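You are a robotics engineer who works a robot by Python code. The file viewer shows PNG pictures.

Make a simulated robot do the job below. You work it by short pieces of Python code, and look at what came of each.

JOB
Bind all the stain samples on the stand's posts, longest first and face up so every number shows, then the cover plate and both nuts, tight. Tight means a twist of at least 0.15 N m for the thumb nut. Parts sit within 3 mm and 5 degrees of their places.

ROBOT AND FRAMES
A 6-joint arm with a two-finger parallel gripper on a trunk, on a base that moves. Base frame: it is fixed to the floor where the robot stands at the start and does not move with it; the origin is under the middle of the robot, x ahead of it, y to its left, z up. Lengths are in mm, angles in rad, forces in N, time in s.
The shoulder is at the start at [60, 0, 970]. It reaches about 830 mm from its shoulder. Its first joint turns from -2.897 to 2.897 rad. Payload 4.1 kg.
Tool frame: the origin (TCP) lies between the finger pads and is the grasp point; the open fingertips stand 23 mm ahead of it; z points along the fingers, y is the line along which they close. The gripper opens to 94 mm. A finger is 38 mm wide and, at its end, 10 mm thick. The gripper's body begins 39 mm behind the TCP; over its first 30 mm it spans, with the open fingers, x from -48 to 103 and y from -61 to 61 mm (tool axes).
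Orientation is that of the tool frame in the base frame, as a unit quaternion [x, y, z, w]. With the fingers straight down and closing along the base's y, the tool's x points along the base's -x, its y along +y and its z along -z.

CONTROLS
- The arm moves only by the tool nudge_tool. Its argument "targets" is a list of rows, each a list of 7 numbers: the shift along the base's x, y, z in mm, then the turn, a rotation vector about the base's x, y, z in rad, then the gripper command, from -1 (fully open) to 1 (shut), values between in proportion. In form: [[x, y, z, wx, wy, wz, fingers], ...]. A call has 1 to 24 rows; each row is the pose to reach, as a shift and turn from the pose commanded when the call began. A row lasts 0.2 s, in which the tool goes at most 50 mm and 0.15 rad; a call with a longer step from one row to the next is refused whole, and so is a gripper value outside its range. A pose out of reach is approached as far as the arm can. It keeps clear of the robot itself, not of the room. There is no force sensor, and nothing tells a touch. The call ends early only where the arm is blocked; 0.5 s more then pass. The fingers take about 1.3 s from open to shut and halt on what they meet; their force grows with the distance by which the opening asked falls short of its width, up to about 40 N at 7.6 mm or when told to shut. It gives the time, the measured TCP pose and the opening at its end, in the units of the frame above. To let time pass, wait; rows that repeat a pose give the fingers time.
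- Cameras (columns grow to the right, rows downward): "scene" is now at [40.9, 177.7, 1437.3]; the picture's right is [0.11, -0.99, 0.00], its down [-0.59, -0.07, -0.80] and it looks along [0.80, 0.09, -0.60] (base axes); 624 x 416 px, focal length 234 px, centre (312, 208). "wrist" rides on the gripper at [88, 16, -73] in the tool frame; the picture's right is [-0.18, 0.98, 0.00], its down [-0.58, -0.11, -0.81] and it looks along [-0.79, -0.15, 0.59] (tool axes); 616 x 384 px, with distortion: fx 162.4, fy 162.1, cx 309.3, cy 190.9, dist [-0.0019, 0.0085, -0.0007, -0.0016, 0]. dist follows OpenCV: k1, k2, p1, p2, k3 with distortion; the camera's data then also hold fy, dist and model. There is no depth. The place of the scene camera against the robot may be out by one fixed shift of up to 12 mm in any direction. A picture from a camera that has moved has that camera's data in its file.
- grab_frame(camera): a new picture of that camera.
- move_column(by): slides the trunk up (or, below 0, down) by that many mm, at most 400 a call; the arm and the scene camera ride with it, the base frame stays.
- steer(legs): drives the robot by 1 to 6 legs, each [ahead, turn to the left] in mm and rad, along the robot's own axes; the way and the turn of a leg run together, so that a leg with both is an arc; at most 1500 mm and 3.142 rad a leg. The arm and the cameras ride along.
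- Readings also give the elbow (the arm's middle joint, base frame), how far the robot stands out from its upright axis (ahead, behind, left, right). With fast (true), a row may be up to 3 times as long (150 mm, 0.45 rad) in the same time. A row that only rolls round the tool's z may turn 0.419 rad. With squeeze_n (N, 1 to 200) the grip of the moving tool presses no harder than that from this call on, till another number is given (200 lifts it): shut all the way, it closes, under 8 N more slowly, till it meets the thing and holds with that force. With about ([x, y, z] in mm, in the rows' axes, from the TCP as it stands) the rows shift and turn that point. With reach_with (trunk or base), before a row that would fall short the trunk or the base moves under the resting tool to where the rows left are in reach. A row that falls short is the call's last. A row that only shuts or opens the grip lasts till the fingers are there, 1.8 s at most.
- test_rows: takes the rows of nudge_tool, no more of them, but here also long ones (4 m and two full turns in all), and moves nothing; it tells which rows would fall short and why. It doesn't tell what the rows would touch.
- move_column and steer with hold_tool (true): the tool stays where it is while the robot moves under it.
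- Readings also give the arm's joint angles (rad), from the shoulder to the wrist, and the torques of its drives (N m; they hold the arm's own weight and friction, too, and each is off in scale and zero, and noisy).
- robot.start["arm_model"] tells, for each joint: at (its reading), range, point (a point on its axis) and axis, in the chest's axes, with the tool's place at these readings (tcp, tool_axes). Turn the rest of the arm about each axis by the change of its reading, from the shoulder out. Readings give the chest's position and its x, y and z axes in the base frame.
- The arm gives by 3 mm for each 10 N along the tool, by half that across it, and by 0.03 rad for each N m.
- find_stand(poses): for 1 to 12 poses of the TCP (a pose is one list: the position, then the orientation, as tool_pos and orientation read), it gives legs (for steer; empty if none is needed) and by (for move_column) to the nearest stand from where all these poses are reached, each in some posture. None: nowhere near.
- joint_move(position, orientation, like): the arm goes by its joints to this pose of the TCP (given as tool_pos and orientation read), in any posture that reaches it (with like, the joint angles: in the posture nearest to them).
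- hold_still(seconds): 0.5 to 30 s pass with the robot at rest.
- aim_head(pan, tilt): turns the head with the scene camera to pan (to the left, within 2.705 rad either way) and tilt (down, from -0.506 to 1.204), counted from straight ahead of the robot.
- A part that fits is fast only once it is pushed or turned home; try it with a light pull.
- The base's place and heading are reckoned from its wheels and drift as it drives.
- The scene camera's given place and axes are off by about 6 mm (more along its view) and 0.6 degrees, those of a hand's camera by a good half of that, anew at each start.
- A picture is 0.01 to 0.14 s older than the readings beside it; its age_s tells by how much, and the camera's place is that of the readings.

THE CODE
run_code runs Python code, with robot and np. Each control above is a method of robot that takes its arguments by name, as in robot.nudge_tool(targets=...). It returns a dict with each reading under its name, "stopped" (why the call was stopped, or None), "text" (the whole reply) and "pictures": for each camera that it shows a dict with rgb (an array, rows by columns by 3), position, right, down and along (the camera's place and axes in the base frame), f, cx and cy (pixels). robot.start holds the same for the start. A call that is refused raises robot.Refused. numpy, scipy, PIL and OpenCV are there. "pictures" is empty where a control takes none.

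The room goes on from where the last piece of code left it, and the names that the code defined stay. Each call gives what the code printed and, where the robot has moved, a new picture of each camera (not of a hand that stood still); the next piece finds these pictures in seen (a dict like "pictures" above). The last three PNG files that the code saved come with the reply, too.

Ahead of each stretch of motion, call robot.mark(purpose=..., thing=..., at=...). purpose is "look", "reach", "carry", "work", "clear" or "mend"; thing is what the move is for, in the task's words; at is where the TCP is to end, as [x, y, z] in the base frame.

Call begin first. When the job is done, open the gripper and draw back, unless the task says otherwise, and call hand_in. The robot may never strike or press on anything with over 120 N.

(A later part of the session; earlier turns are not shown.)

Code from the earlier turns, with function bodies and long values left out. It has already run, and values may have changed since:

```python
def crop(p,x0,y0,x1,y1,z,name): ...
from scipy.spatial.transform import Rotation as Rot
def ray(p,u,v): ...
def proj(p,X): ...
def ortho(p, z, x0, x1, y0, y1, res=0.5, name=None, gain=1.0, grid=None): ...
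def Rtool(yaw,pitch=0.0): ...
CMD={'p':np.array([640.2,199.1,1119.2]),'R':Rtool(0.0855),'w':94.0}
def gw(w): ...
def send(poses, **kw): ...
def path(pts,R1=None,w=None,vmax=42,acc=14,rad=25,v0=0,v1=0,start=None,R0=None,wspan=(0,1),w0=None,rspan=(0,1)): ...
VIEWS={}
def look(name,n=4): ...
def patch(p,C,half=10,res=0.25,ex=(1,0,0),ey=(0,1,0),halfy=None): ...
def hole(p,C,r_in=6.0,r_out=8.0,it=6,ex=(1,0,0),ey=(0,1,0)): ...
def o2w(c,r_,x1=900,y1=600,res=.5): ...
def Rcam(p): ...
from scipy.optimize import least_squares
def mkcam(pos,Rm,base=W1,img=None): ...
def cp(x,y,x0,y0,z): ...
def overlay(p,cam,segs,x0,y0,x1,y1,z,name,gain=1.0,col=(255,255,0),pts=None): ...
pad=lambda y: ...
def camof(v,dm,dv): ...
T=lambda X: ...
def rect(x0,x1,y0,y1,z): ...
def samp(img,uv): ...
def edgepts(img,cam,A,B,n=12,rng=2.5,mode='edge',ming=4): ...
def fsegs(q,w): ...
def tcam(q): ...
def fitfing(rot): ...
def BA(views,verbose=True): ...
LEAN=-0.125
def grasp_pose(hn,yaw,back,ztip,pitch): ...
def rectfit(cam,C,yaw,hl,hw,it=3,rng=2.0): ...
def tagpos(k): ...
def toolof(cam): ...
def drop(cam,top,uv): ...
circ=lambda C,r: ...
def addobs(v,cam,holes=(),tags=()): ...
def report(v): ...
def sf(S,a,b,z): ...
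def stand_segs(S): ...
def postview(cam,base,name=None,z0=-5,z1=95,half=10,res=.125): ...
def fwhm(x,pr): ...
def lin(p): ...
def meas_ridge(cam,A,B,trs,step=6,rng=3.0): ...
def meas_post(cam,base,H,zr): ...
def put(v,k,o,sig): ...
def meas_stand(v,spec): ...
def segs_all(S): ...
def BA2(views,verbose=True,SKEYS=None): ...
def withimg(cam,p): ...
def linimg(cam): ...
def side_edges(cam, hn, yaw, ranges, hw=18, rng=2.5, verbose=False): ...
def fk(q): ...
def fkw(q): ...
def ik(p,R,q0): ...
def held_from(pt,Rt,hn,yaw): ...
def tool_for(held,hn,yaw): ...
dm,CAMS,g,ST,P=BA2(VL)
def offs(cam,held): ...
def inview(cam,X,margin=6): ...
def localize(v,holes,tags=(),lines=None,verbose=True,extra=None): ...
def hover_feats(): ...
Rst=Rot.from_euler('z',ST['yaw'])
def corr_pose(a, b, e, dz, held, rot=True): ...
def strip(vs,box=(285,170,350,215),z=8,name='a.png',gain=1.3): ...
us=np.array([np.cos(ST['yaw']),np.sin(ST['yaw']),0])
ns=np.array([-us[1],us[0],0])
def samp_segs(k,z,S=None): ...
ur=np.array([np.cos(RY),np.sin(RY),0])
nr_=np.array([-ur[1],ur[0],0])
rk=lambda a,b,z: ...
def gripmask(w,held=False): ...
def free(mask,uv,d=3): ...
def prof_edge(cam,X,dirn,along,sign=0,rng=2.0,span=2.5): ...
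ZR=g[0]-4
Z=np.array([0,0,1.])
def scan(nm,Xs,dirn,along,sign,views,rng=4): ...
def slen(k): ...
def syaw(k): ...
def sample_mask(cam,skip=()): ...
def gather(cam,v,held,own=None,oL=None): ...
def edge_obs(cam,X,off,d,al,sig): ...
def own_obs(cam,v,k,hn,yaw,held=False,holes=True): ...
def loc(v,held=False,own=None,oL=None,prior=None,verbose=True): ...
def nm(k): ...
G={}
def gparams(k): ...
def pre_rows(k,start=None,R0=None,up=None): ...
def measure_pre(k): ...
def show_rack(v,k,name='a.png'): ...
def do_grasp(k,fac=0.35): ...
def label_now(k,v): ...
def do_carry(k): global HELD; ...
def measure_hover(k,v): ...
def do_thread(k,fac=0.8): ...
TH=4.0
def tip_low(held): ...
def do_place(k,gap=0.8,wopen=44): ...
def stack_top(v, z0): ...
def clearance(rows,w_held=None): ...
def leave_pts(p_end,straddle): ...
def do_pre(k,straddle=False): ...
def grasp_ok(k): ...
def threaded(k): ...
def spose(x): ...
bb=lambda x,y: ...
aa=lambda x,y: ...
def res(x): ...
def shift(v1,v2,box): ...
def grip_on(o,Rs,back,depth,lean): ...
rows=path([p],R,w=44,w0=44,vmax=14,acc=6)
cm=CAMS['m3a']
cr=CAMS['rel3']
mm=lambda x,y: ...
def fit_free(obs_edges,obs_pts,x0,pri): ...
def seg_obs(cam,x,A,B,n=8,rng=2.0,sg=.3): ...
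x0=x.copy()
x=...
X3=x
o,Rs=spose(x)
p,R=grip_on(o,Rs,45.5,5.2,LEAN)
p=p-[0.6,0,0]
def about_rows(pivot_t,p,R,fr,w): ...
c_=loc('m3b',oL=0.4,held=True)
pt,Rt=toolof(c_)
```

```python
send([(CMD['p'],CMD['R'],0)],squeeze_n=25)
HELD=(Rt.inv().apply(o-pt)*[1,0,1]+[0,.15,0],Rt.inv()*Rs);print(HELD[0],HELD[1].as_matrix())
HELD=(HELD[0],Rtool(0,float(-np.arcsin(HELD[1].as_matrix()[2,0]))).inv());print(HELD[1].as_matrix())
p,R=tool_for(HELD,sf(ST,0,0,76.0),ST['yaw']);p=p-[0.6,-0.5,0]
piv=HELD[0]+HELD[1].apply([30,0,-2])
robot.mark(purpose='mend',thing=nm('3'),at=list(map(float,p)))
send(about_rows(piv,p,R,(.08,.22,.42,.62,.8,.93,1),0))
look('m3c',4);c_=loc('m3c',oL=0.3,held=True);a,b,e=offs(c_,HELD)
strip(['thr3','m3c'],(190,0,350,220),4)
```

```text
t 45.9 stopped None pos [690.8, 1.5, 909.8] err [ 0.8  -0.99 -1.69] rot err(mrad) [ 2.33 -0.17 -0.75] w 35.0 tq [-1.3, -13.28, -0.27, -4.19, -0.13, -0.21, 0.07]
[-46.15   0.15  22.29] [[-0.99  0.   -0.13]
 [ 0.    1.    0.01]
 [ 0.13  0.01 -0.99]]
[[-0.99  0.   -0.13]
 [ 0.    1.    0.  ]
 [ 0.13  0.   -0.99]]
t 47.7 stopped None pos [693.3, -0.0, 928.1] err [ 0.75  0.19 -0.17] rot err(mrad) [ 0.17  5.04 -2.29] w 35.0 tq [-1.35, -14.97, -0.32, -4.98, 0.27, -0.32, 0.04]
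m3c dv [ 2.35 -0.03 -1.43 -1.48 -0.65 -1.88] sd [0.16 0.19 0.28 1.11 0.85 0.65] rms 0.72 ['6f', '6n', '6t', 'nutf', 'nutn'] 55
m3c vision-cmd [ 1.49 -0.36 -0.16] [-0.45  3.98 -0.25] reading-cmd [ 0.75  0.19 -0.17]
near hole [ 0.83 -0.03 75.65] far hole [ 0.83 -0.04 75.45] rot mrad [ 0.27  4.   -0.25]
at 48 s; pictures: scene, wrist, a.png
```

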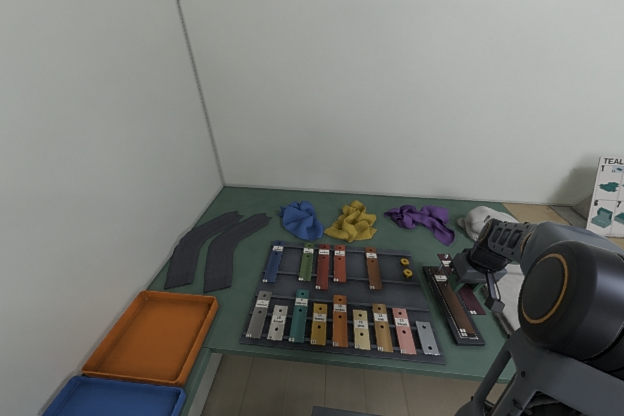

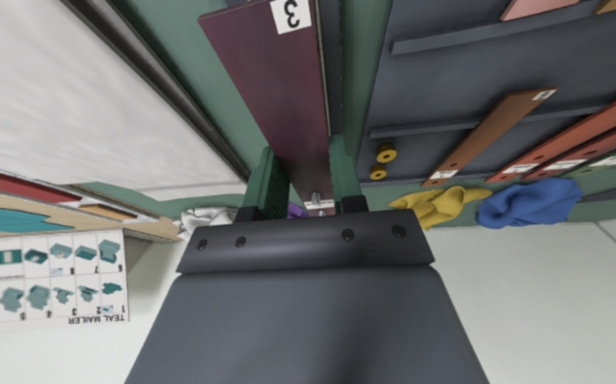

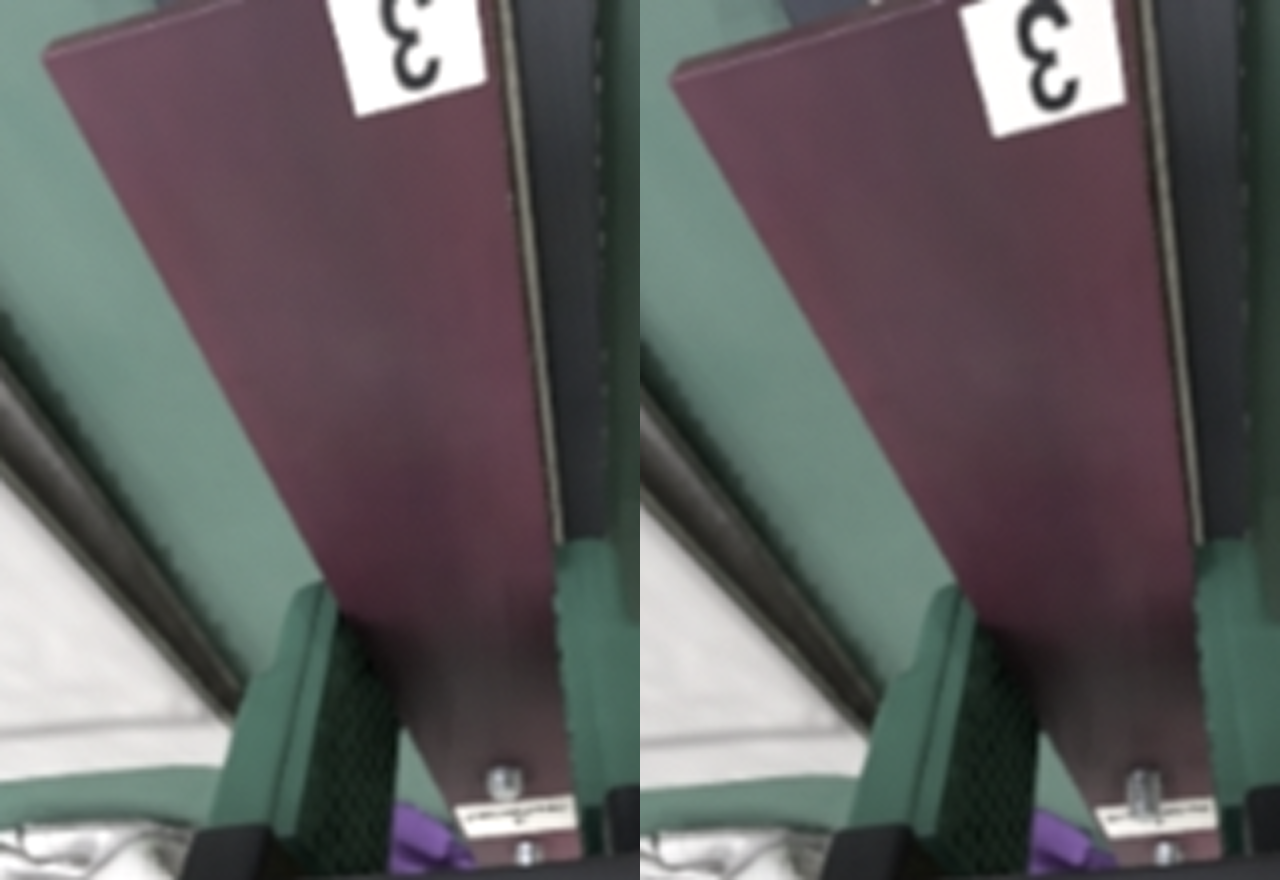

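```python
def hand_segs(k,with_posts=True):
    L=slen(k);S=[]
    S.append(([-L+4,-18,0],[max(-L+30,-75),-18,0],8,1))
    if k!='c':
        S+=[([-L+7.9,7,0],[-L+7.9,16,0],4,1),([-L+2,5.8,0],[-L+6.5,5.8,0],3,1),([-L+2,17.4,0],[-L+6.5,17.4,0],3,1),([-L+.5,7,0],[-L+.5,16,0],4,1)]
        for b0,b1 in((-14,-8),(8,14)): S+=[([15,b0,0],[15,b1,0],3,1),([35,b0,0],[35,b1,0],3,1)]
        S+=[([19,16,0],[31,16,0],2,1),([19,-16,0],[31,-16,0],2,1)]
    return S
def refit_hand(k,vref,href,v,h0,verbose=True,pri=(2,.5,2,.03,.03,.01)):
    tc=tcam(dm);img0=lin(VIEWS[vref]);img1=lin(VIEWS[v]);model=[];gm=gripmask(35)
    for A,B,n_,_ in hand_segs(k):
        A=np.array(A,float);B=np.array(B,float);W=lambda X:href[0]+href[1].apply(X)
        for t,uv,nn,gq in edgepts(img0,tc,W(A),W(B),n=n_,rng=2.5,ming=2):
            if not free(gm,uv,0): continue
            o,d=ray(tc,*uv);nz=href[1].apply([0,0,1]);X=o+d*((href[0]-o)@nz)/(d@nz);model.append((href[1].inv().apply(X-href[0]),(B-A)/np.linalg.norm(B-A)))
    pose=lambda x:(h0[0]+h0[1].apply(x[:3]),h0[1]*Rot.from_rotvec(x[3:]))
    x=np.zeros(6)
    for rg in(7,3,1.5):
        o,R=pose(x);ob=[]
        for X,dr in model:
            E_=edgepts(img1,tc,o+R.apply(X),o+R.apply(X+dr*.1),n=1,rng=rg if X[0]<-60 else min(rg,2.2),ming=2)
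            if E_: ob.append((X,E_[0][1],E_[0][2]))
        Xs,uv,nn=map(np.array,zip(*ob))
        f=least_squares(lambda x:np.r_[((proj(tc,pose(x)[0]+pose(x)[1].apply(Xs))-uv)*nn).sum(1)/.15,x/pri],x,loss='soft_l1',x_scale=[1,1,1,.01,.01,.01]);x=f.x
    if verbose: print('in-hand change',x*[1,1,1,1e3,1e3,1e3],'sd',np.sqrt(np.diag(np.linalg.inv(f.jac.T@f.jac)))*[1,1,1,1e3,1e3,1e3],'n',len(ob),'rms %.2f'%np.sqrt(np.mean(f.fun**2)))
    return pose(x),x
h3=G['3']['held']
refit_hand('3','hov3',h3,'thr3',h3);refit_hand('3','grip3',h3,'hov3',h3)
HELD,x=refit_hand('3','thr3',h3,'m3c',h3);print(HELD[0],tip_low(HELD))
a,b,e=offs(CAMS['m3c'],HELD)
strip(['thr3','m3c'],(295,180,340,218),14)
```

```text
in-hand change [ 0.01 -0.02  0.05 -1.54 -1.47  0.05] sd [0.06 0.1  0.07 4.93 0.91 0.79] n 29 rms 0.19
in-hand change [ 0.05  0.03 -0.03  0.05 -0.74  0.59] sd [0.06 0.1  0.07 4.82 0.96 0.81] n 29 rms 0.44
in-hand change [ 0.28  0.13  0.66 -4.29 21.84  2.61] sd [0.06 0.1  0.08 5.25 0.86 0.83] n 29 rms 0.44
[-46.58   0.31  22.14] 10.406299920362539
near hole [ 1.24  0.13 75.85] far hole [ 1.23  0.28 74.78] rot mrad [-3.69 21.42  3.12]
at 48 s; pictures: a.png
```

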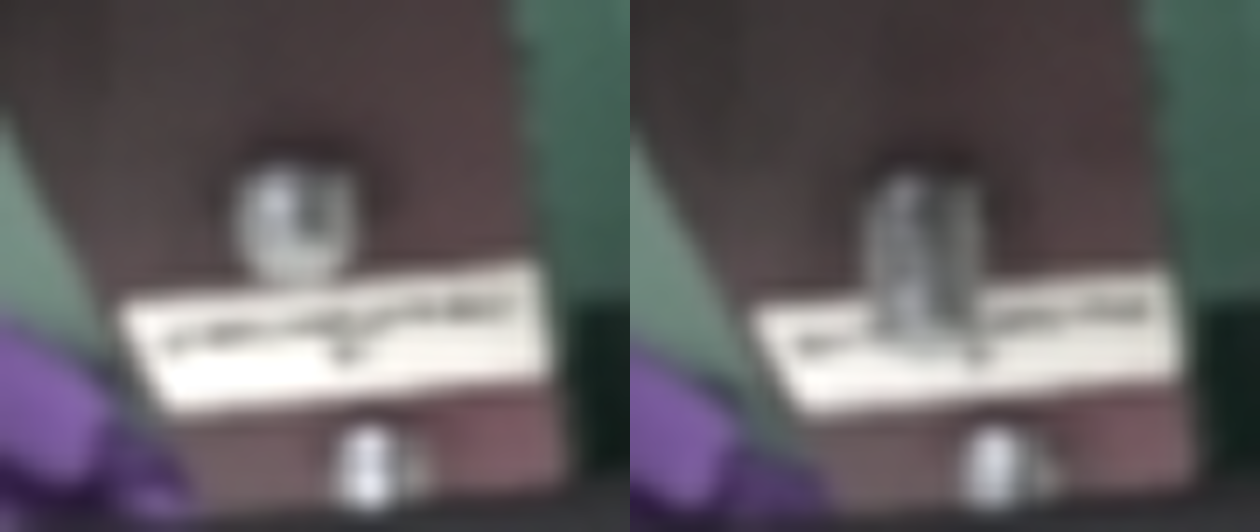

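```python
BIAS=np.array([0.15,0.05,0])
p,R=corr_pose(a-BIAS,b-BIAS,e,71.6-(a[2]+b[2])/2,HELD,rot=[0,1,0])
robot.mark(purpose='mend',thing=nm('3'),at=list(map(float,p-[0,0,53])))
send(about_rows(HELD[0],p,R,(.55,1),0))
def measure_on(k,v,vref,href):
    global HELD
    look(v,4);cam=loc(v,held=True,oL=0.3);HELD,x=refit_hand(k,vref,href,v,HELD);a,b,e=offs(cam,HELD);G[k]['abe']=(a,b,e);return a,b,e,x
a,b,e,x=measure_on('3','m3d','thr3',h3)
```

```text
t 48.4 stopped None pos [692.1, -0.6, 923.0] err [ 0.92 -0.    0.04] rot err(mrad) [ 2.49  2.49 -1.96] w 35.0 tq [-1.2, -15.92, -0.09, -4.42, 0.0, -0.1, 0.05]
m3d dv [ 1.33 -1.13 -1.22  1.68  1.14 -0.46] sd [0.16 0.19 0.3  1.17 0.97 0.61] rms 0.68 ['6f', '6n', '6t', 'nutf', 'nutn'] 55
m3d vision-cmd [ 1.31 -0.05 -0.98] [ 2.87  3.96 -0.46] reading-cmd [ 0.92 -0.    0.04]
in-hand change [ 0.01  0.04  0.02 -1.09 -0.32  0.27] sd [0.07 0.1  0.08 5.46 0.91 0.81] n 29 rms 1.11
near hole [ 0.06  0.39 70.84] far hole [ 0.06  0.54 70.89] rot mrad [-1.55 -0.95  3.12]
at 48 s; pictures: scene, wrist
```

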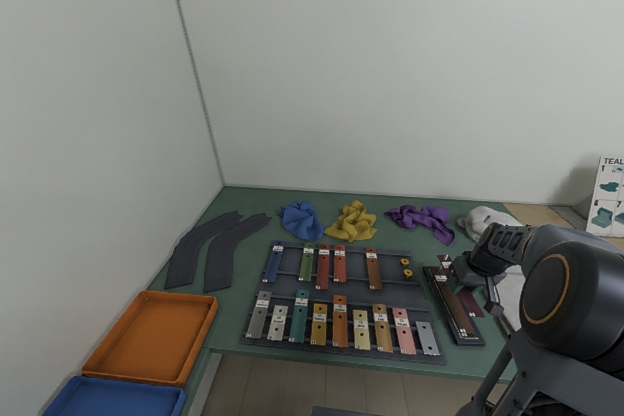

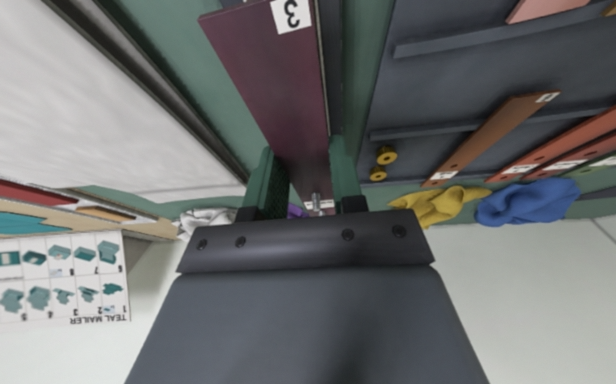

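```python
ZS=69.4
def do_step(k,rad=0.75,zend=ZS-4.6):
    a,b,e=G[k]['abe'];z=(a[2]+b[2])/2;p,R=corr_pose((a-BIAS)*.9,(b-BIAS)*.9,e,0,HELD,rot=False)
    seq=[(0,0,ZS-.3)]+[(rad*np.cos(t),rad*np.sin(t),ZS-.9-.45*i) for i,t in enumerate(np.arange(6)*2*np.pi/5)]+[(0,0,zend)]
    send([(p+us*da+ns*db+[0,0,zz-z],R,0) for da,db,zz in seq])
do_step('3')
a,b,e,x=measure_on('3','m3e','thr3',h3)
```

```text
t 50.4 stopped None pos [692.4, -1.8, 915.1] err [ 1.08 -0.85 -1.8 ] rot err(mrad) [2.16 4.46 0.04] w 35.0 tq [-1.56, -16.63, 0.18, -4.4, -0.1, -0.12, 0.08]
m3e dv [ 0.66 -0.95 -1.07  0.4   0.52  0.13] sd [0.14 0.13 0.22 0.81 0.78 0.52] rms 0.62 ['6f', '6n', '6t', 'nutf', 'nutn'] 55
m3e vision-cmd [ 1.12 -0.75 -1.61] [3.12 3.5  1.17] reading-cmd [ 1.08 -0.85 -1.8 ]
in-hand change [-0.    0.   -0.01  0.88  0.11 -0.05] sd [0.07 0.1  0.08 5.32 0.88 0.82] n 29 rms 0.43
near hole [-0.17 -0.56 64.15] far hole [-0.17 -0.32 64.22] rot mrad [-0.51 -1.34  4.7 ]
at 50 s; pictures: scene, wrist
```

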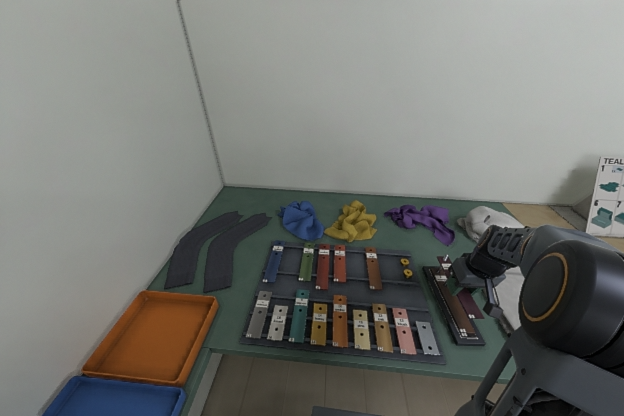

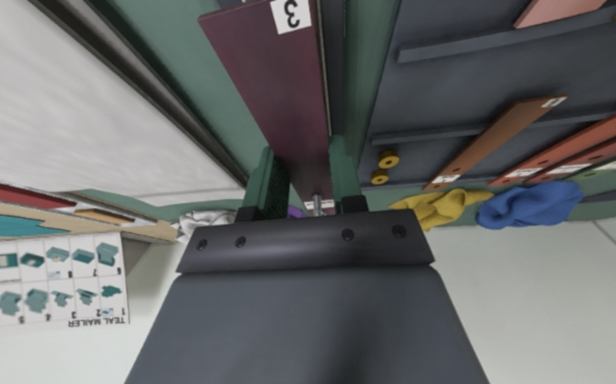

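```python
def do_slide(k,gap=0.9,purpose='carry'):
    a,b,e=G[k]['abe'];n_=int(k) if k!='c' else 17
    zt=TH*(n_-1)+tip_low(HELD)+gap
    p,R=corr_pose((a-BIAS)*.5,(b-BIAS)*.5,e,zt-a[2],HELD,rot=False)
    robot.mark(purpose=purpose,thing=nm(k),at=list(map(float,p)))
    send(path([p],R,vmax=15,acc=5))
do_slide('3',purpose='mend')
a,b,e,x=measure_on('3','m3f','thr3',h3)
assert abs(x[4])<0.01
robot.mark(purpose='clear',thing=nm('3'),at=list(map(float,CMD['p'])))
send([(CMD['p'],CMD['R'],44)])
look('rel3b',4);loc('rel3b',oL=0.3);stack_top('rel3b',12)
```

```text
t 51.7 stopped None pos [690.6, 0.1, 869.4] err [-0.84  0.78 -2.66] rot err(mrad) [ 2.49  2.49 -1.96] w 35.0 tq [-1.57, -15.72, -0.08, -3.66, -0.12, 0.24, -0.01]
m3f dv [ 1.47 -1.55 -1.03  1.98  1.    0.96] sd [0.15 0.08 0.28 0.72 1.12 0.49] rms 0.89 ['6f', '6n', '8n', 'nutf', 'nutn'] 41
m3f vision-cmd [ 0.75  0.14 -1.43] [ 1.9   1.35 -1.54] reading-cmd [-0.84  0.78 -2.66]
in-hand change [-0.02 -0.14  0.12  2.44 -1.36 -1.47] sd [0.07 0.12 0.09 5.49 0.93 0.97] n 29 rms 0.75
near hole [-0.2   0.33 19.7 ] far hole [-0.2   0.36 19.93] rot mrad [ 0.34 -4.59  0.53]
t 52.5 stopped None pos [690.5, 0.2, 869.3] err [-0.94  0.88 -2.76] rot err(mrad) [ 2.49  2.49 -1.96] w 43.9 tq [-1.3, -16.03, -0.14, -3.99, 0.01, -0.03, 0.04]
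rel3b dv [ 1.51 -1.3  -1.46  1.62  1.85 -0.44] sd [0.16 0.09 0.36 0.76 1.63 0.52] rms 0.95 ['6n', '8n', 'nutn'] 41
rel3b vision-cmd [ 0.64  0.27 -2.01] [ 1.55  3.85 -2.7 ] reading-cmd [-0.94  0.88 -2.76]
stack top [11.56 11.57] expected 12
at 53 s; pictures: scene, wrist
```

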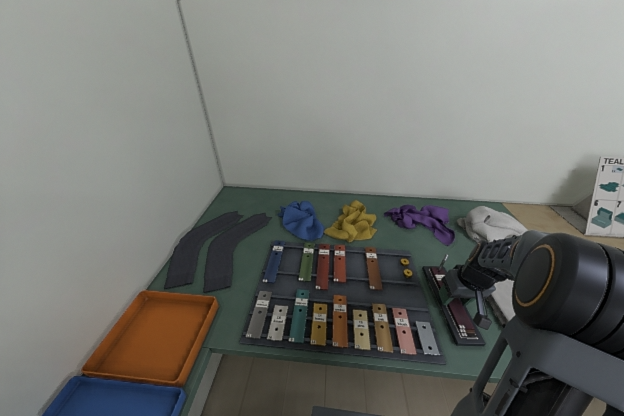

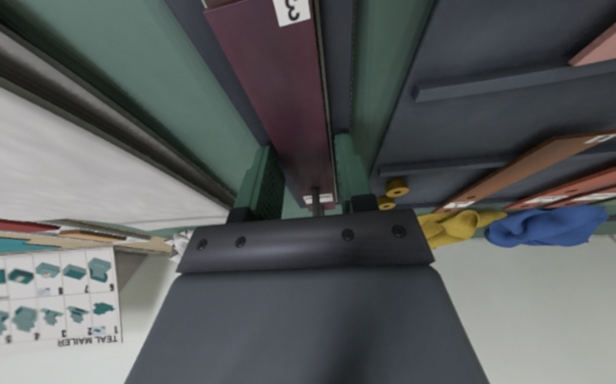

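```python
def fetch(k,straddle=False):
    global HELD
    do_pre(k,straddle)
    pt,Rt=toolof(CAMS['pre'+k]);assert np.linalg.norm(G[k]['hn']-P[k+'n'])<2.5 and np.abs(pt-CMD['p']).max()<4
    HELD=do_grasp(k,0.45);assert grasp_ok(k)
    return do_carry(k)
def clearance_(rows,_c=clearance): return [float(x) for x in _c(rows)]
clearance=clearance_
def gparams(k):
    if k!='c' and int(k)<=8: return 45.3,LEAN,4.5
    return float(P[k+'n']@ur-575),0.0,6.0
HERR=np.array([0.7,-0.5,-0.5]);HROT=np.array([0.001,0.,0])
k='4';a,b,e=fetch(k)
```

```text
clearance [4.9, 12.5, 26.8, 26.9, 44.8, 70.4, 104.7, 142.0, 179.1]
t 55.6 stopped None pos [729.2, 374.6, 878.8] err [ 0.32 -2.12 -0.46] rot err(mrad) [-2.92  0.62 -0.96] w 43.9 tq [-1.05, -20.45, -0.01, -4.1, 0.08, -0.18, 0.0]
pre4 dv [-0.62  1.12  0.41 -1.99 -0.18  0.05  0.04  0.08 -0.85] sd [0.08 0.12 0.1  0.43 0.7  0.33] rms 0.92 ['5f', '5n', '6f', '6n', '6t', '7t', '8t', 'nutf', 'nutn'] 28 ['n', 'f', 'l'] 21
pre4 vision-cmd [-0.58 -1.6  -0.53] [-2.38  0.75 -0.66] reading-cmd [ 0.32 -2.12 -0.46]
sample 4 [776.09 382.14 838.64] 0.1113 in tool [-42.95   1.8   45.74]
t 57.5 stopped None pos [728.8, 375.7, 856.8] err [ 0.32 -1.81 -0.4 ] rot err(mrad) [-3.88 -1.03 -1.53] w 35.1 tq [-1.55, -20.2, -0.24, -3.91, -0.12, -0.14, 0.05]
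grip4 dv [-0.36 -0.45 -0.45 -0.53  0.18 -0.09  0.06  0.04  4.34] sd [0.07 0.09 0.1  0.32 0.71 0.29] rms 0.84 ['5f', '5n', '6n', '7t', '8t', 'nutf', 'nutn'] 22 ['n', 'f', 't'] 11
grip4 vision-cmd [-0.56 -1.09 -0.34] [-2.9   0.07 -0.92] reading-cmd [ 0.32 -1.81 -0.4 ]
in tool [-45.92   0.43  24.13] yaw in tool 0.0047 depth 4.60 shift [0.06 0.04 0.  ]
label [25.38 -0.16] [20.2 32.2]
t 60.7 stopped None pos [693.3, -1.7, 948.4] err [ 0.81 -1.51 -0.85] rot err(mrad) [-6.37  2.    0.06] w 35.1 tq [-0.89, -14.65, -0.23, -5.18, 0.09, -0.09, 0.02]
hov4 dv [ 0.48 -0.43 -0.31  0.47 -0.03  0.2 ] sd [0.16 0.18 0.24 0.9  0.8  0.6 ] rms 0.71 ['6f', '6n', '6t', 'nutf', 'nutn'] 54
hov4 vision-cmd [ 1.13 -1.62 -1.51] [-3.83 -0.49 -1.04] reading-cmd [ 0.81 -1.51 -0.85]
near hole [ 0.21 -1.32 93.47] far hole [ 0.21 -1.37 93.45] rot mrad [-4.84  0.39 -1.04]
label [25.36 -0.15] [20.2 32.3]
slip [-0.02  0.01]
at 61 s; pictures: scene, wrist, a.png
```

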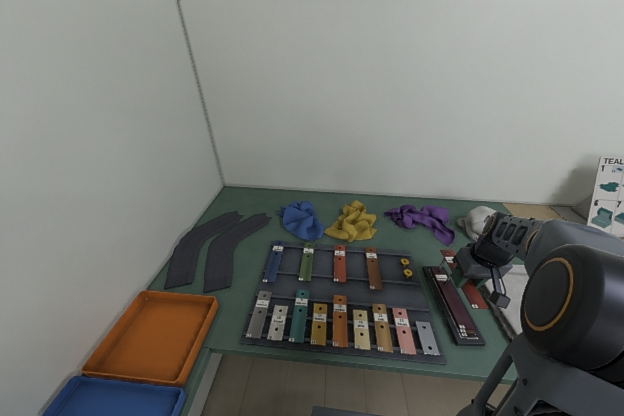

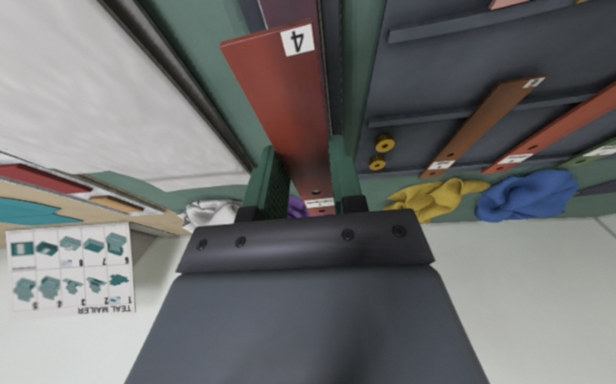

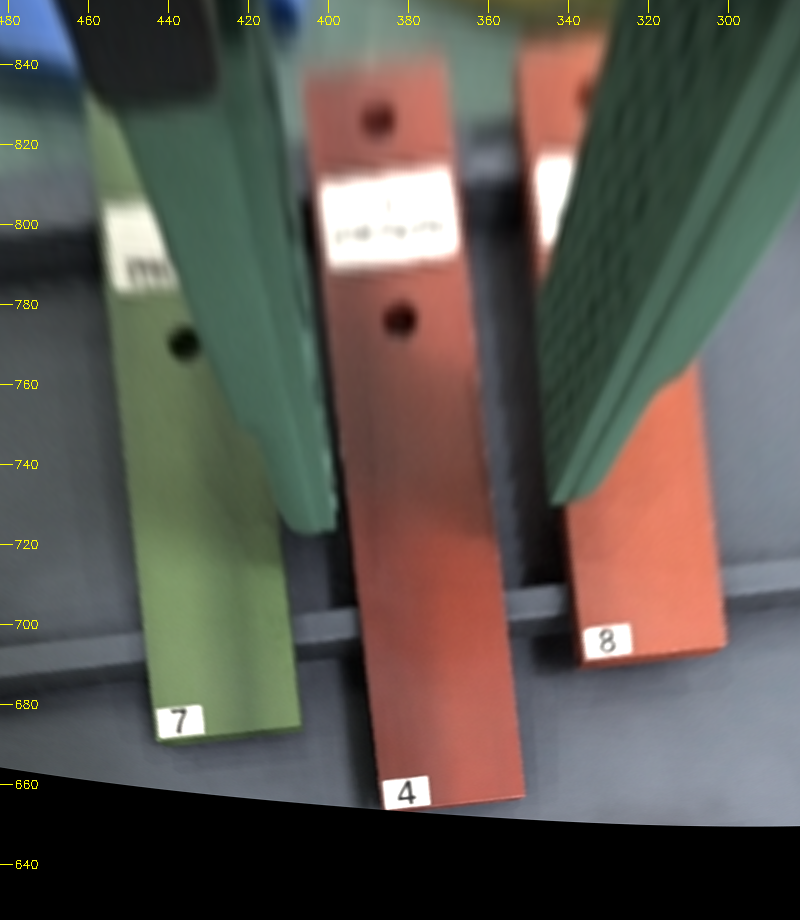

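```python
def rehand(k):
    global HELD
    HELD,x=refit_hand(k,'grip'+k,G[k]['held'],'hov'+k,G[k]['held'],pri=(.5,.5,.5,.003,.005,.01));G[k]['h2']=HELD;G[k]['abe']=offs(CAMS['hov'+k],HELD)
def do_thread(k,fac=0.9):
    a,b,e=G[k]['abe'];z=(a[2]+b[2])/2;p,R=corr_pose((a-BIAS)*fac,(b-BIAS)*fac,e,0,HELD,rot=False)
    send([(p+[0,0,zz-z],R,0) for zz in(min(z-.6,92.8),89.5,84.5,78.5,73.8,71.7)])
def stage(k,nm_):
    a,b,e,x=measure_on(k,nm_+k,'hov'+k,G[k]['h2']);return a,b,e,x
def bind(k):
    rehand(k);a,b,e=G[k]['abe'];assert max(np.abs(a[:2]).max(),np.abs(b[:2]).max())<2.6 and min(a[2],b[2])>91.5
    do_thread(k);a,b,e,x=stage(k,'thr');assert abs(x[4])<.008 and a[2]<74,'tips'
    do_step(k);a,b,e,x=stage(k,'stp');assert abs(x[4])<.008 and max(a[2],b[2])<ZS-2.5,'step'
    n_=int(k);zt=TH*(n_-1)+tip_low(HELD)+.9
    if a[2]-zt>1.5:
        do_slide(k);a,b,e,x=stage(k,'low');assert abs(x[4])<.012,'slide'
    release(k)
def release(k):
    robot.mark(purpose='clear',thing=nm(k),at=list(map(float,CMD['p'])))
    send([(CMD['p'],CMD['R'],44)]);v='rel'+k;look(v,4);loc(v,oL=0.3,verbose=False)
    if k!='c': stack_top(v,4*int(k))
bind(k)
```

```text
in-hand change [ 0.07  0.08 -0.03  0.17 -0.04  0.47] sd [0.05 0.11 0.06 2.5  0.86 0.97] n 34 rms 0.46
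near hole [ 0.29 -1.24 93.43] far hole [ 0.29 -1.27 93.41] rot mrad [-4.67  0.35 -0.57]
t 62.1 stopped None pos [692.2, 1.0, 926.3] err [ 0.04  0.06 -1.23] rot err(mrad) [-2.09  0.37 -1.69] w 35.1 tq [-1.13, -14.53, 0.06, -4.73, 0.07, -0.16, 0.01]
thr4 dv [ 0.63  0.52 -0.14  0.42  0.11 -0.19] sd [0.14 0.15 0.22 0.8  0.76 0.52] rms 0.51 ['6f', '6n', '6t', 'nutf', 'nutn'] 55
thr4 vision-cmd [ 1.33 -0.63 -0.46] [-2.99  0.98 -1.7 ] reading-cmd [ 0.04  0.06 -1.23]
in-hand change [-0.    0.05  0.03  0.03  0.01  0.32] sd [0.06 0.1  0.08 4.61 0.87 0.84] n 33 rms 0.22
near hole [ 0.51  0.91 72.73] far hole [ 0.51  0.87 72.64] rot mrad [-3.54  1.65 -0.91]
t 64.1 stopped None pos [692.4, 0.6, 919.3] err [ 0.43  0.46 -0.34] rot err(mrad) [-2.27  2.36 -1.68] w 35.1 tq [-1.2, -15.27, -0.54, -4.08, -0.01, -0.18, 0.07]
stp4 dv [ 1.04 -0.62 -0.63  0.23  0.57 -0.01] sd [0.14 0.14 0.22 0.79 0.8  0.52] rms 0.60 ['6f', '6n', '6t', 'nutf', 'nutn'] 55
stp4 vision-cmd [ 0.68 -0.4  -0.12] [-3.21  1.57 -1.98] reading-cmd [ 0.43  0.46 -0.34]
in-hand change [-0.04 -0.03  0.19  3.85 -2.39 -0.39] sd [0.06 0.1  0.09 5.08 0.99 0.87] n 32 rms 0.42
near hole [-0.46  0.45 65.34] far hole [-0.46  0.37 65.35] rot mrad [ 0.19 -0.12 -1.58]
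t 65.7 stopped None pos [693.1, 1.3, 873.4] err [ 0.79  1.28 -0.91] rot err(mrad) [-2.14  2.36 -3.67] w 35.1 tq [-1.62, -16.14, -0.25, -4.11, 0.12, -0.01, 0.03]
low4 dv [ 1.28 -1.2  -0.73  0.79  2.    0.1 ] sd [0.14 0.09 0.32 0.66 1.45 0.45] rms 1.02 ['6f', '6n', '8n', 'nutf', 'nutn'] 43
low4 vision-cmd [ 0.81  0.1  -0.52] [-4.08  3.   -2.9 ] reading-cmd [ 0.79  1.28 -0.91]
in-hand change [ 0.02 -0.2   0.2   2.56 -3.13 -2.92] sd [0.07 0.11 0.1  5.52 1.06 0.91] n 32 rms 0.58
near hole [ 0.05  0.49 19.74] far hole [ 0.05  0.22 19.82] rot mrad [ 2.15 -1.69 -5.43]
t 66.4 stopped None pos [691.8, 1.4, 873.5] err [-0.51  1.38 -0.81] rot err(mrad) [-5.82  0.03 -5.91] w 43.9 tq [-1.06, -16.65, -0.21, -3.85, 0.11, -0.03, 0.02]
stack top [15.79 16.15] expected 16
at 66 s; pictures: scene, wrist
```

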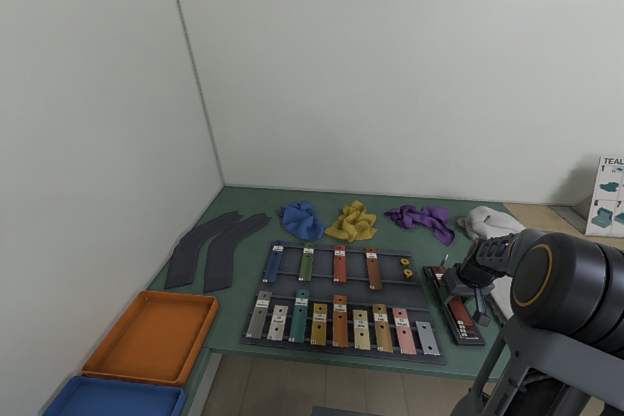

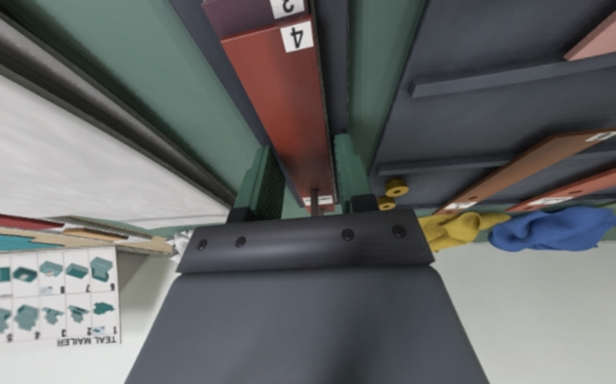

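```python
TYP=np.array([0.9,-0.35,-0.7])
def relax(v,f=0.45):
    err=toolof(CAMS[v])[0]-VIEWS[v]['cmd'];return Rst.inv().apply(f*(err-TYP))
def do_thread(k,fac=1.0):
    a,b,e=G[k]['abe'];rx=relax('hov'+k);a=a-rx;b=b-rx;z=(a[2]+b[2])/2;p,R=corr_pose((a-BIAS)*fac,(b-BIAS)*fac,e,0,HELD,rot=False)
    send([(p+[0,0,zz-z],R,0) for zz in(min(z-.6,92.8),89.5,84.5,78.5,73.8,71.7)])
HERR=np.array([0.9,-0.6,-0.7]);HROT=np.array([0.,0.,-0.001])
k='5';a,b,e=fetch(k);bind(k)
```

```text
clearance [2.8, 13.1, 26.4, 28.9, 50.1, 82.2, 120.9, 161.6, 202.9]
t 70.0 stopped None pos [708.9, 541.2, 878.2] err [-2.07  3.22 -1.06] rot err(mrad) [ 1.3  -1.14 -2.71] w 43.9 tq [-1.08, -25.16, -0.06, -4.63, 0.0, -0.14, 0.03]
pre5 dv [-0.91 -0.19 -0.61 -1.27 -0.17 -2.44  0.21 -0.47 -2.48] sd [0.15 0.21 0.17 0.64 0.78 0.49] rms 1.00 ['6n', '7n', '7t', '8f', '8n', '8t'] 15 ['n', 'f', 'l', 't'] 30
pre5 vision-cmd [-2.57  3.2  -0.58] [-0.09 -1.13 -3.38] reading-cmd [-2.07  3.22 -1.06]
sample 5 [758.35 542.85 838.64] 0.109 in tool [-44.41  -3.71  45.99]
t 71.8 stopped None pos [711.5, 536.3, 856.3] err [-0.12  0.13 -0.92] rot err(mrad) [ 3.26 -1.54 -2.08] w 34.9 tq [-1.37, -24.11, -0.03, -4.97, -0.06, 0.01, 0.05]
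grip5 dv [-1.04 -0.96 -0.9   1.86  1.36 -0.19  0.24 -0.81  4.54] sd [0.15 0.23 0.2  0.57 1.06 0.38] rms 0.84 ['6f', '6n', '7n', '7t', '8f', '8n'] 13 ['n', 'f', 't'] 10
grip5 vision-cmd [-1.42  0.13 -0.64] [ 2.7  -1.87 -1.71] reading-cmd [-0.12  0.13 -0.92]
in tool [-46.07   0.41  23.96] yaw in tool 0.0051 depth 4.87 shift [ 0.24 -0.81  0.  ]
label [25.21 -0.17] [20.5 32.2]
t 75.7 stopped None pos [694.4, -0.6, 947.0] err [ 2.25 -0.42 -2.18] rot err(mrad) [-1.66 -2.32  1.4 ] w 34.9 tq [-0.93, -14.96, -0.14, -4.76, 0.09, -0.16, -0.04]
hov5 dv [-0.21  0.22 -0.52  1.16 -0.01 -0.62] sd [0.17 0.24 0.27 1.09 0.81 0.65] rms 1.25 ['6f', '6n', '6t', 'nutf', 'nutn'] 48
hov5 vision-cmd [ 2.88  0.08 -1.52] [-2.22 -3.08  0.01] reading-cmd [ 2.25 -0.42 -2.18]
near hole [ 2.11  0.32 93.81] far hole [ 2.11  0.37 93.94] rot mrad [-2.73 -2.63  1.01]
label [25.04 -0.15] [20.9 32.2]
slip [-0.17  0.03]
in-hand change [ 0.09  0.01 -0.05  0.1  -0.21  0.09] sd [0.06 0.11 0.07 2.51 0.86 1.  ] n 34 rms 0.35
near hole [ 2.2   0.32 93.76] far hole [ 2.2   0.38 93.9 ] rot mrad [-2.63 -2.84  1.1 ]
t 77.1 stopped None pos [692.6, -3.0, 926.3] err [ 1.52 -2.35 -0.38] rot err(mrad) [ 0.38 -4.15  3.5 ] w 34.9 tq [-0.26, -15.94, -0.31, -4.11, -0.02, -0.26, 0.06]
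thr5 dv [-0.11  0.24 -2.38  1.33  0.11 -1.67] sd [0.16 0.21 0.27 1.06 0.78 0.72] rms 1.68 ['6f', '6n', '6t', 'nutf', 'nutn'] 54
thr5 vision-cmd [ 2.38 -0.67 -0.23] [ 0.15 -3.52  2.26] reading-cmd [ 1.52 -2.35 -0.38]
in-hand change [ 0.    0.08  0.02 -0.14  0.08  0.64] sd [0.08 0.1  0.08 4.56 0.92 0.93] n 34 rms 0.25
near hole [ 0.45 -0.37 72.61] far hole [ 0.45 -0.17 72.79] rot mrad [-0.52 -3.62  3.99]
t 78.9 stopped None pos [691.1, -1.1, 918.1] err [ 0.34 -0.69 -0.68] rot err(mrad) [-1.66 -2.32  1.4 ] w 34.9 tq [-0.91, -16.13, -0.05, -4.3, 0.12, -0.16, 0.0]
stp5 dv [ 1.23 -0.37  0.65  0.6   0.06 -1.15] sd [0.15 0.16 0.23 0.88 0.76 0.65] rms 0.63 ['6f', '6n', '6t', 'nutf', 'nutn'] 52
stp5 vision-cmd [ 1.93 -0.2  -0.46] [ 0.37 -1.84  1.28] reading-cmd [ 0.34 -0.69 -0.68]
in-hand change [-0.08 -0.04  0.43  3.45 -6.09 -0.93] sd [0.09 0.11 0.1  5.44 1.04 0.99] n 34 rms 1.60
near hole [-0.29  0.39 64.83] far hole [-0.29  0.49 65.24] rot mrad [ 3.45 -8.08  2.08]
t 80.4 stopped None pos [691.2, -0.3, 878.9] err [0.19 0.26 0.77] rot err(mrad) [ 0.16 -0.16  1.54] w 34.9 tq [-1.32, -15.62, -0.16, -3.96, -0.12, 0.12, 0.05]
low5 dv [ 1.14 -0.95 -0.26  1.39  1.61 -0.19] sd [0.13 0.1  0.29 0.69 1.16 0.46] rms 0.81 ['6f', '6n', '8n', 'nutf', 'nutn'] 48
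low5 vision-cmd [ 1.31 -0.4   0.28] [-0.11  1.22  0.82] reading-cmd [0.19 0.26 0.77]
in-hand change [ 0.03 -0.03  0.12 -0.16 -2.54 -0.18] sd [0.09 0.11 0.1  5.48 1.02 0.99] n 34 rms 0.54
near hole [-0.73  0.04 24.9 ] far hole [-0.73  0.11 25.28] rot mrad [ 3.38 -7.53  1.43]
t 81.1 stopped None pos [691.1, -0.3, 878.6] err [0.09 0.26 0.47] rot err(mrad) [ 0.16 -0.16  1.54] w 43.8 tq [-1.08, -16.46, 0.18, -3.98, 0.07, -0.06, -0.02]
stack top [19.51 19.7 ] expected 20
at 81 s; pictures: scene, wrist, a.png
```

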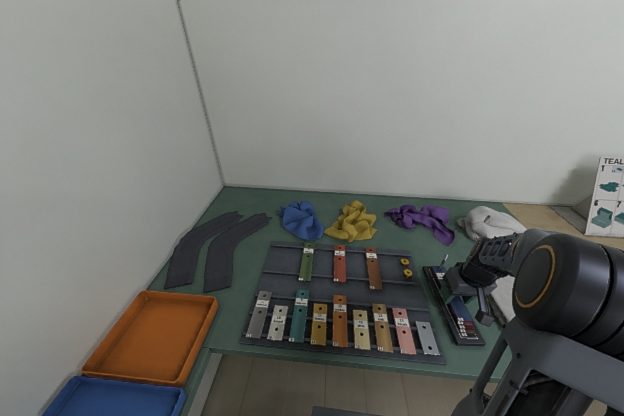

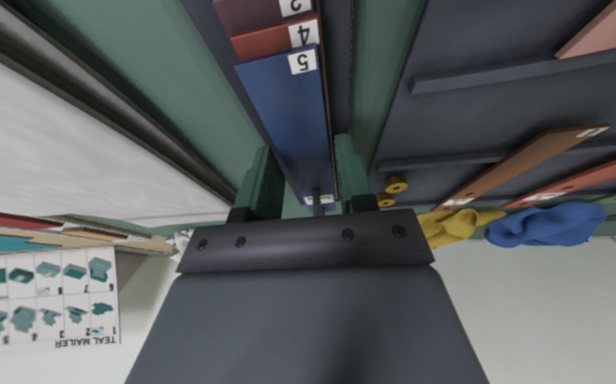

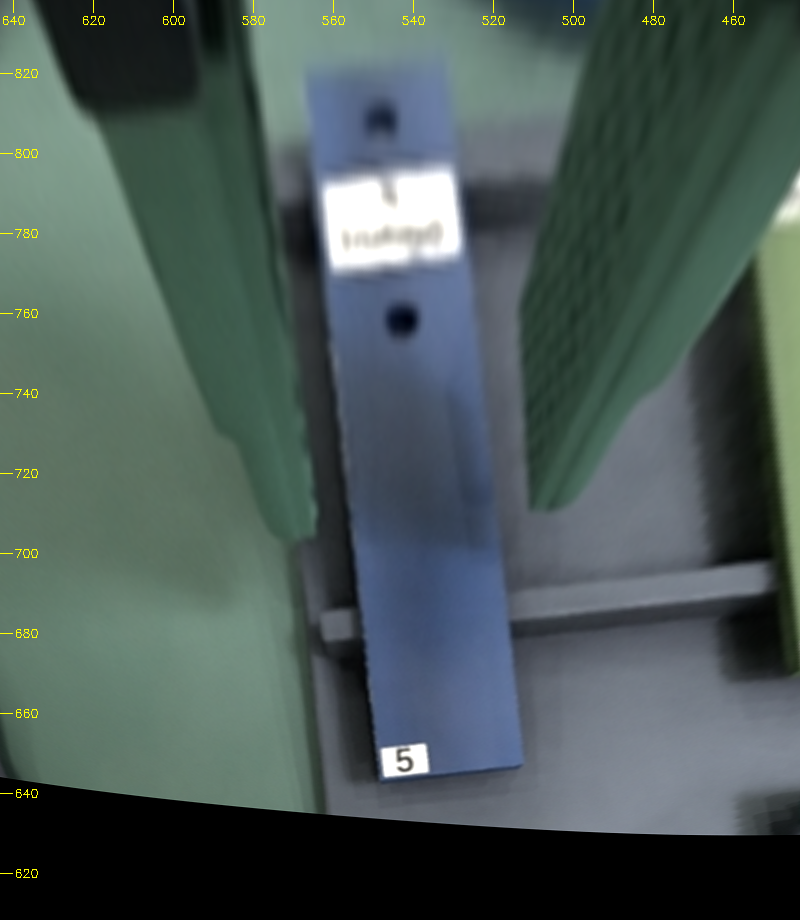

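```python
def resid(v,held=True):
    cam=CAMS[v];pts,L=gather(cam,v,held,None,0.3)
    print(v,{p_[0]:np.round(proj(cam,p_[1])[0]-p_[2],2).tolist() for p_ in pts})
    rr=np.array([(proj(cam,l[0])[0]-l[1])@l[2] for l in L]);X=np.array([l[0] for l in L]);st=np.abs(X[:,2]-ST['z'])<1e-6
    print(' outline',rr[st].round(2));print(' rest',[(int(x@ur),int(x@nr_),round(float(r_),2)) for x,r_ in zip(X[~st],rr[~st]) if abs(r_)>.3])
for v in('hov4','hov5','thr5','stp5'): resid(v)
strip(['hov5','thr5'],(290,0,360,150),7,gain=1.8)
```

```text
hov4 {'6f': [0.23, -0.05], '6n': [-0.41, 0.23], '6t': [0.01, -0.0], 'nutf': [-0.06, 0.0], 'nutn': [0.01, -0.08]}
 outline [ 0.26  0.33  0.33  0.12 -0.03 -0.15  0.04  0.18  0.1  -0.06 -0.16 -0.52 -0.19 -0.69]
 rest []
hov5 {'6f': [0.08, 0.05], '6n': [0.03, 0.15], '6t': [0.02, -0.02], 'nutf': [-0.07, 0.07], 'nutn': [-0.15, 0.02]}
 outline [-2.67  0.1  -0.03 -0.   -0.12  0.02 -0.07]
 rest [(675, -9, 0.33), (695, -9, 0.34)]
thr5 {'6f': [0.21, -0.06], '6n': [0.08, 0.04], '6t': [-0.01, -0.03], 'nutf': [-0.11, 0.03], 'nutn': [-0.13, -0.04]}
 outline [-2.57 -2.98 -0.05 -0.05  0.05  0.14  0.1  -0.08 -0.12 -0.04 -0.39]
 rest [(645, -9, 0.32), (780, -8, 0.31)]
stp5 {'6f': [-0.18, -0.04], '6n': [-0.08, 0.04], '6t': [0.03, -0.2], 'nutf': [0.02, -0.05], 'nutn': [-0.03, -0.08]}
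 outline [ 0.28  0.2   0.04 -0.02  0.11 -0.07 -0.23 -0.26 -0.31]
 rest []
at 81 s; pictures: a.png
```

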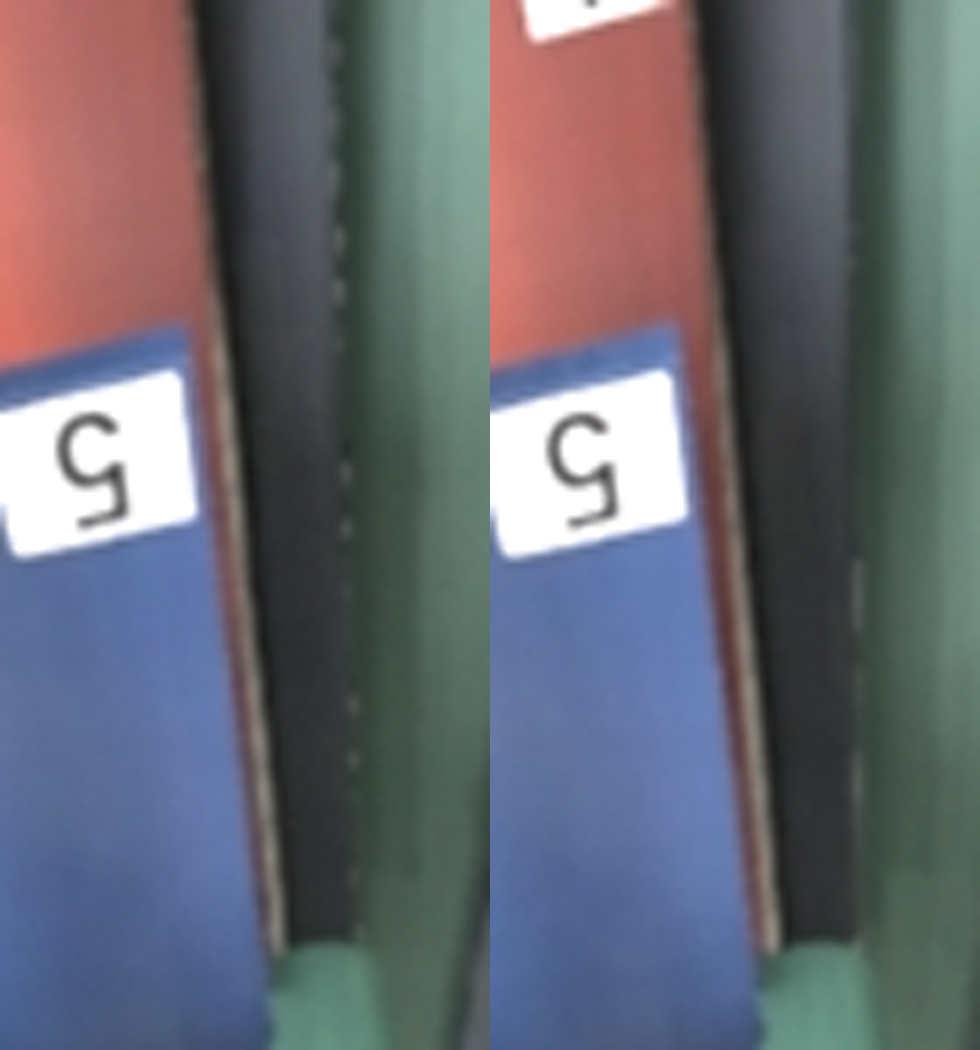

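```python
GOOD=['W7','W8','W9','W10','W11','W12','hov2','thr2','rel2','hov3','thr3','m3c','m3d','m3e']
OLD={v:CAMS[v] for v in CAMS}
def learn(X,d,al,sg,rng=3,views=GOOD,span=2.5):
    # fit offset along d and height from several views
    X=np.array(X,float)
    for it in range(3):
        A=[];y=[]
        for v in views:
            c_=OLD[v]
            if not inview(c_,X) or not free(gripmask(44,True),proj(c_,X)[0],3): continue
            e_=prof_edge(c_,X,d,al,sg,rng if it==0 else 2,span)
            if e_ and e_[1]>.15:
                r_=X-c_['position'];A.append([1,-(r_@d)/r_[2]]);y.append(e_[0])
        if len(y)<6: return None
        A=np.array(A);y=np.array(y);f=least_squares(lambda q:np.r_[(A@q-y)/.15,q[1]/3],[0,0],loss='soft_l1');X=X+d*f.x[0]+Z*f.x[1];sd=np.std(f.fun[:-1])*.15
    return X,sd,len(y)
NEW=[]
for a_ in(656.3,659,741,743.8):
    for b0 in(-2,):
        o=learn(rk(a_,b0,ZR),nr_,ur,1,4,span=1.0)
        if o: print('rail end',a_,round(o[0]@nr_,2),round(o[0][2],2),round(o[1],2),o[2])
        if o and o[1]<.3: NEW.append(dict(X=o[0],d=nr_,al=ur,sg=1,sig=0.25,b=-2,under=None))
c_=OLD['W9']
for a_ in(-90,-70,-50,-30,-10,10,30,50):
    ss=np.arange(-140,-70,.25);pr=samp(lin(c_),proj(c_,sf(ST,a_+0*ss,ss,-8))[None]).mean(2)[0];gq=np.gradient(np.convolve(pr,np.ones(5)/5,'same'))[5:-5];s2=ss[5:-5]
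    for sg in(-1,):
        b0=s2[np.argmax(sg*gq)];o=learn(sf(ST,a_,b0,-8),ns,us,sg,3)
        if o: print('cloth',a_,b0,Rst.inv().apply(o[0]-sf(ST,0,0,0)),round(o[1],2),o[2])
        if o and o[1]<.3: NEW.append(dict(X=o[0],d=ns,al=us,sg=sg,sig=0.25,b=-200,under=None))
ortho(OLD['W9'],828,620,860,-220,0,0.3,'a.png',1.2,20)
```

```text
rail end 656.3 -4.69 833.82 0.08 14
rail end 659 -4.69 833.94 0.04 14
rail end 741 -4.91 834.64 0.16 14
rail end 743.8 -4.64 835.0 0.24 14
cloth -90 -136.0 [ -90.   -132.56   -4.46] 1.24 14
cloth -70 -136.0 [ -70.   -133.6    -5.48] 1.23 14
cloth -50 -136.5 [ -50.   -119.43   10.59] 0.16 14
cloth -30 -137.0 [ -30.   -120.51   10.26] 0.17 14
cloth -10 -138.0 [ -10.   -131.15   -0.43] 0.9 14
cloth 10 -138.5 [  10.   -132.41   -0.8 ] 0.91 14
cloth 30 -138.75 [  30.   -134.26   -1.76] 0.97 14
at 81 s; pictures: a.png
```

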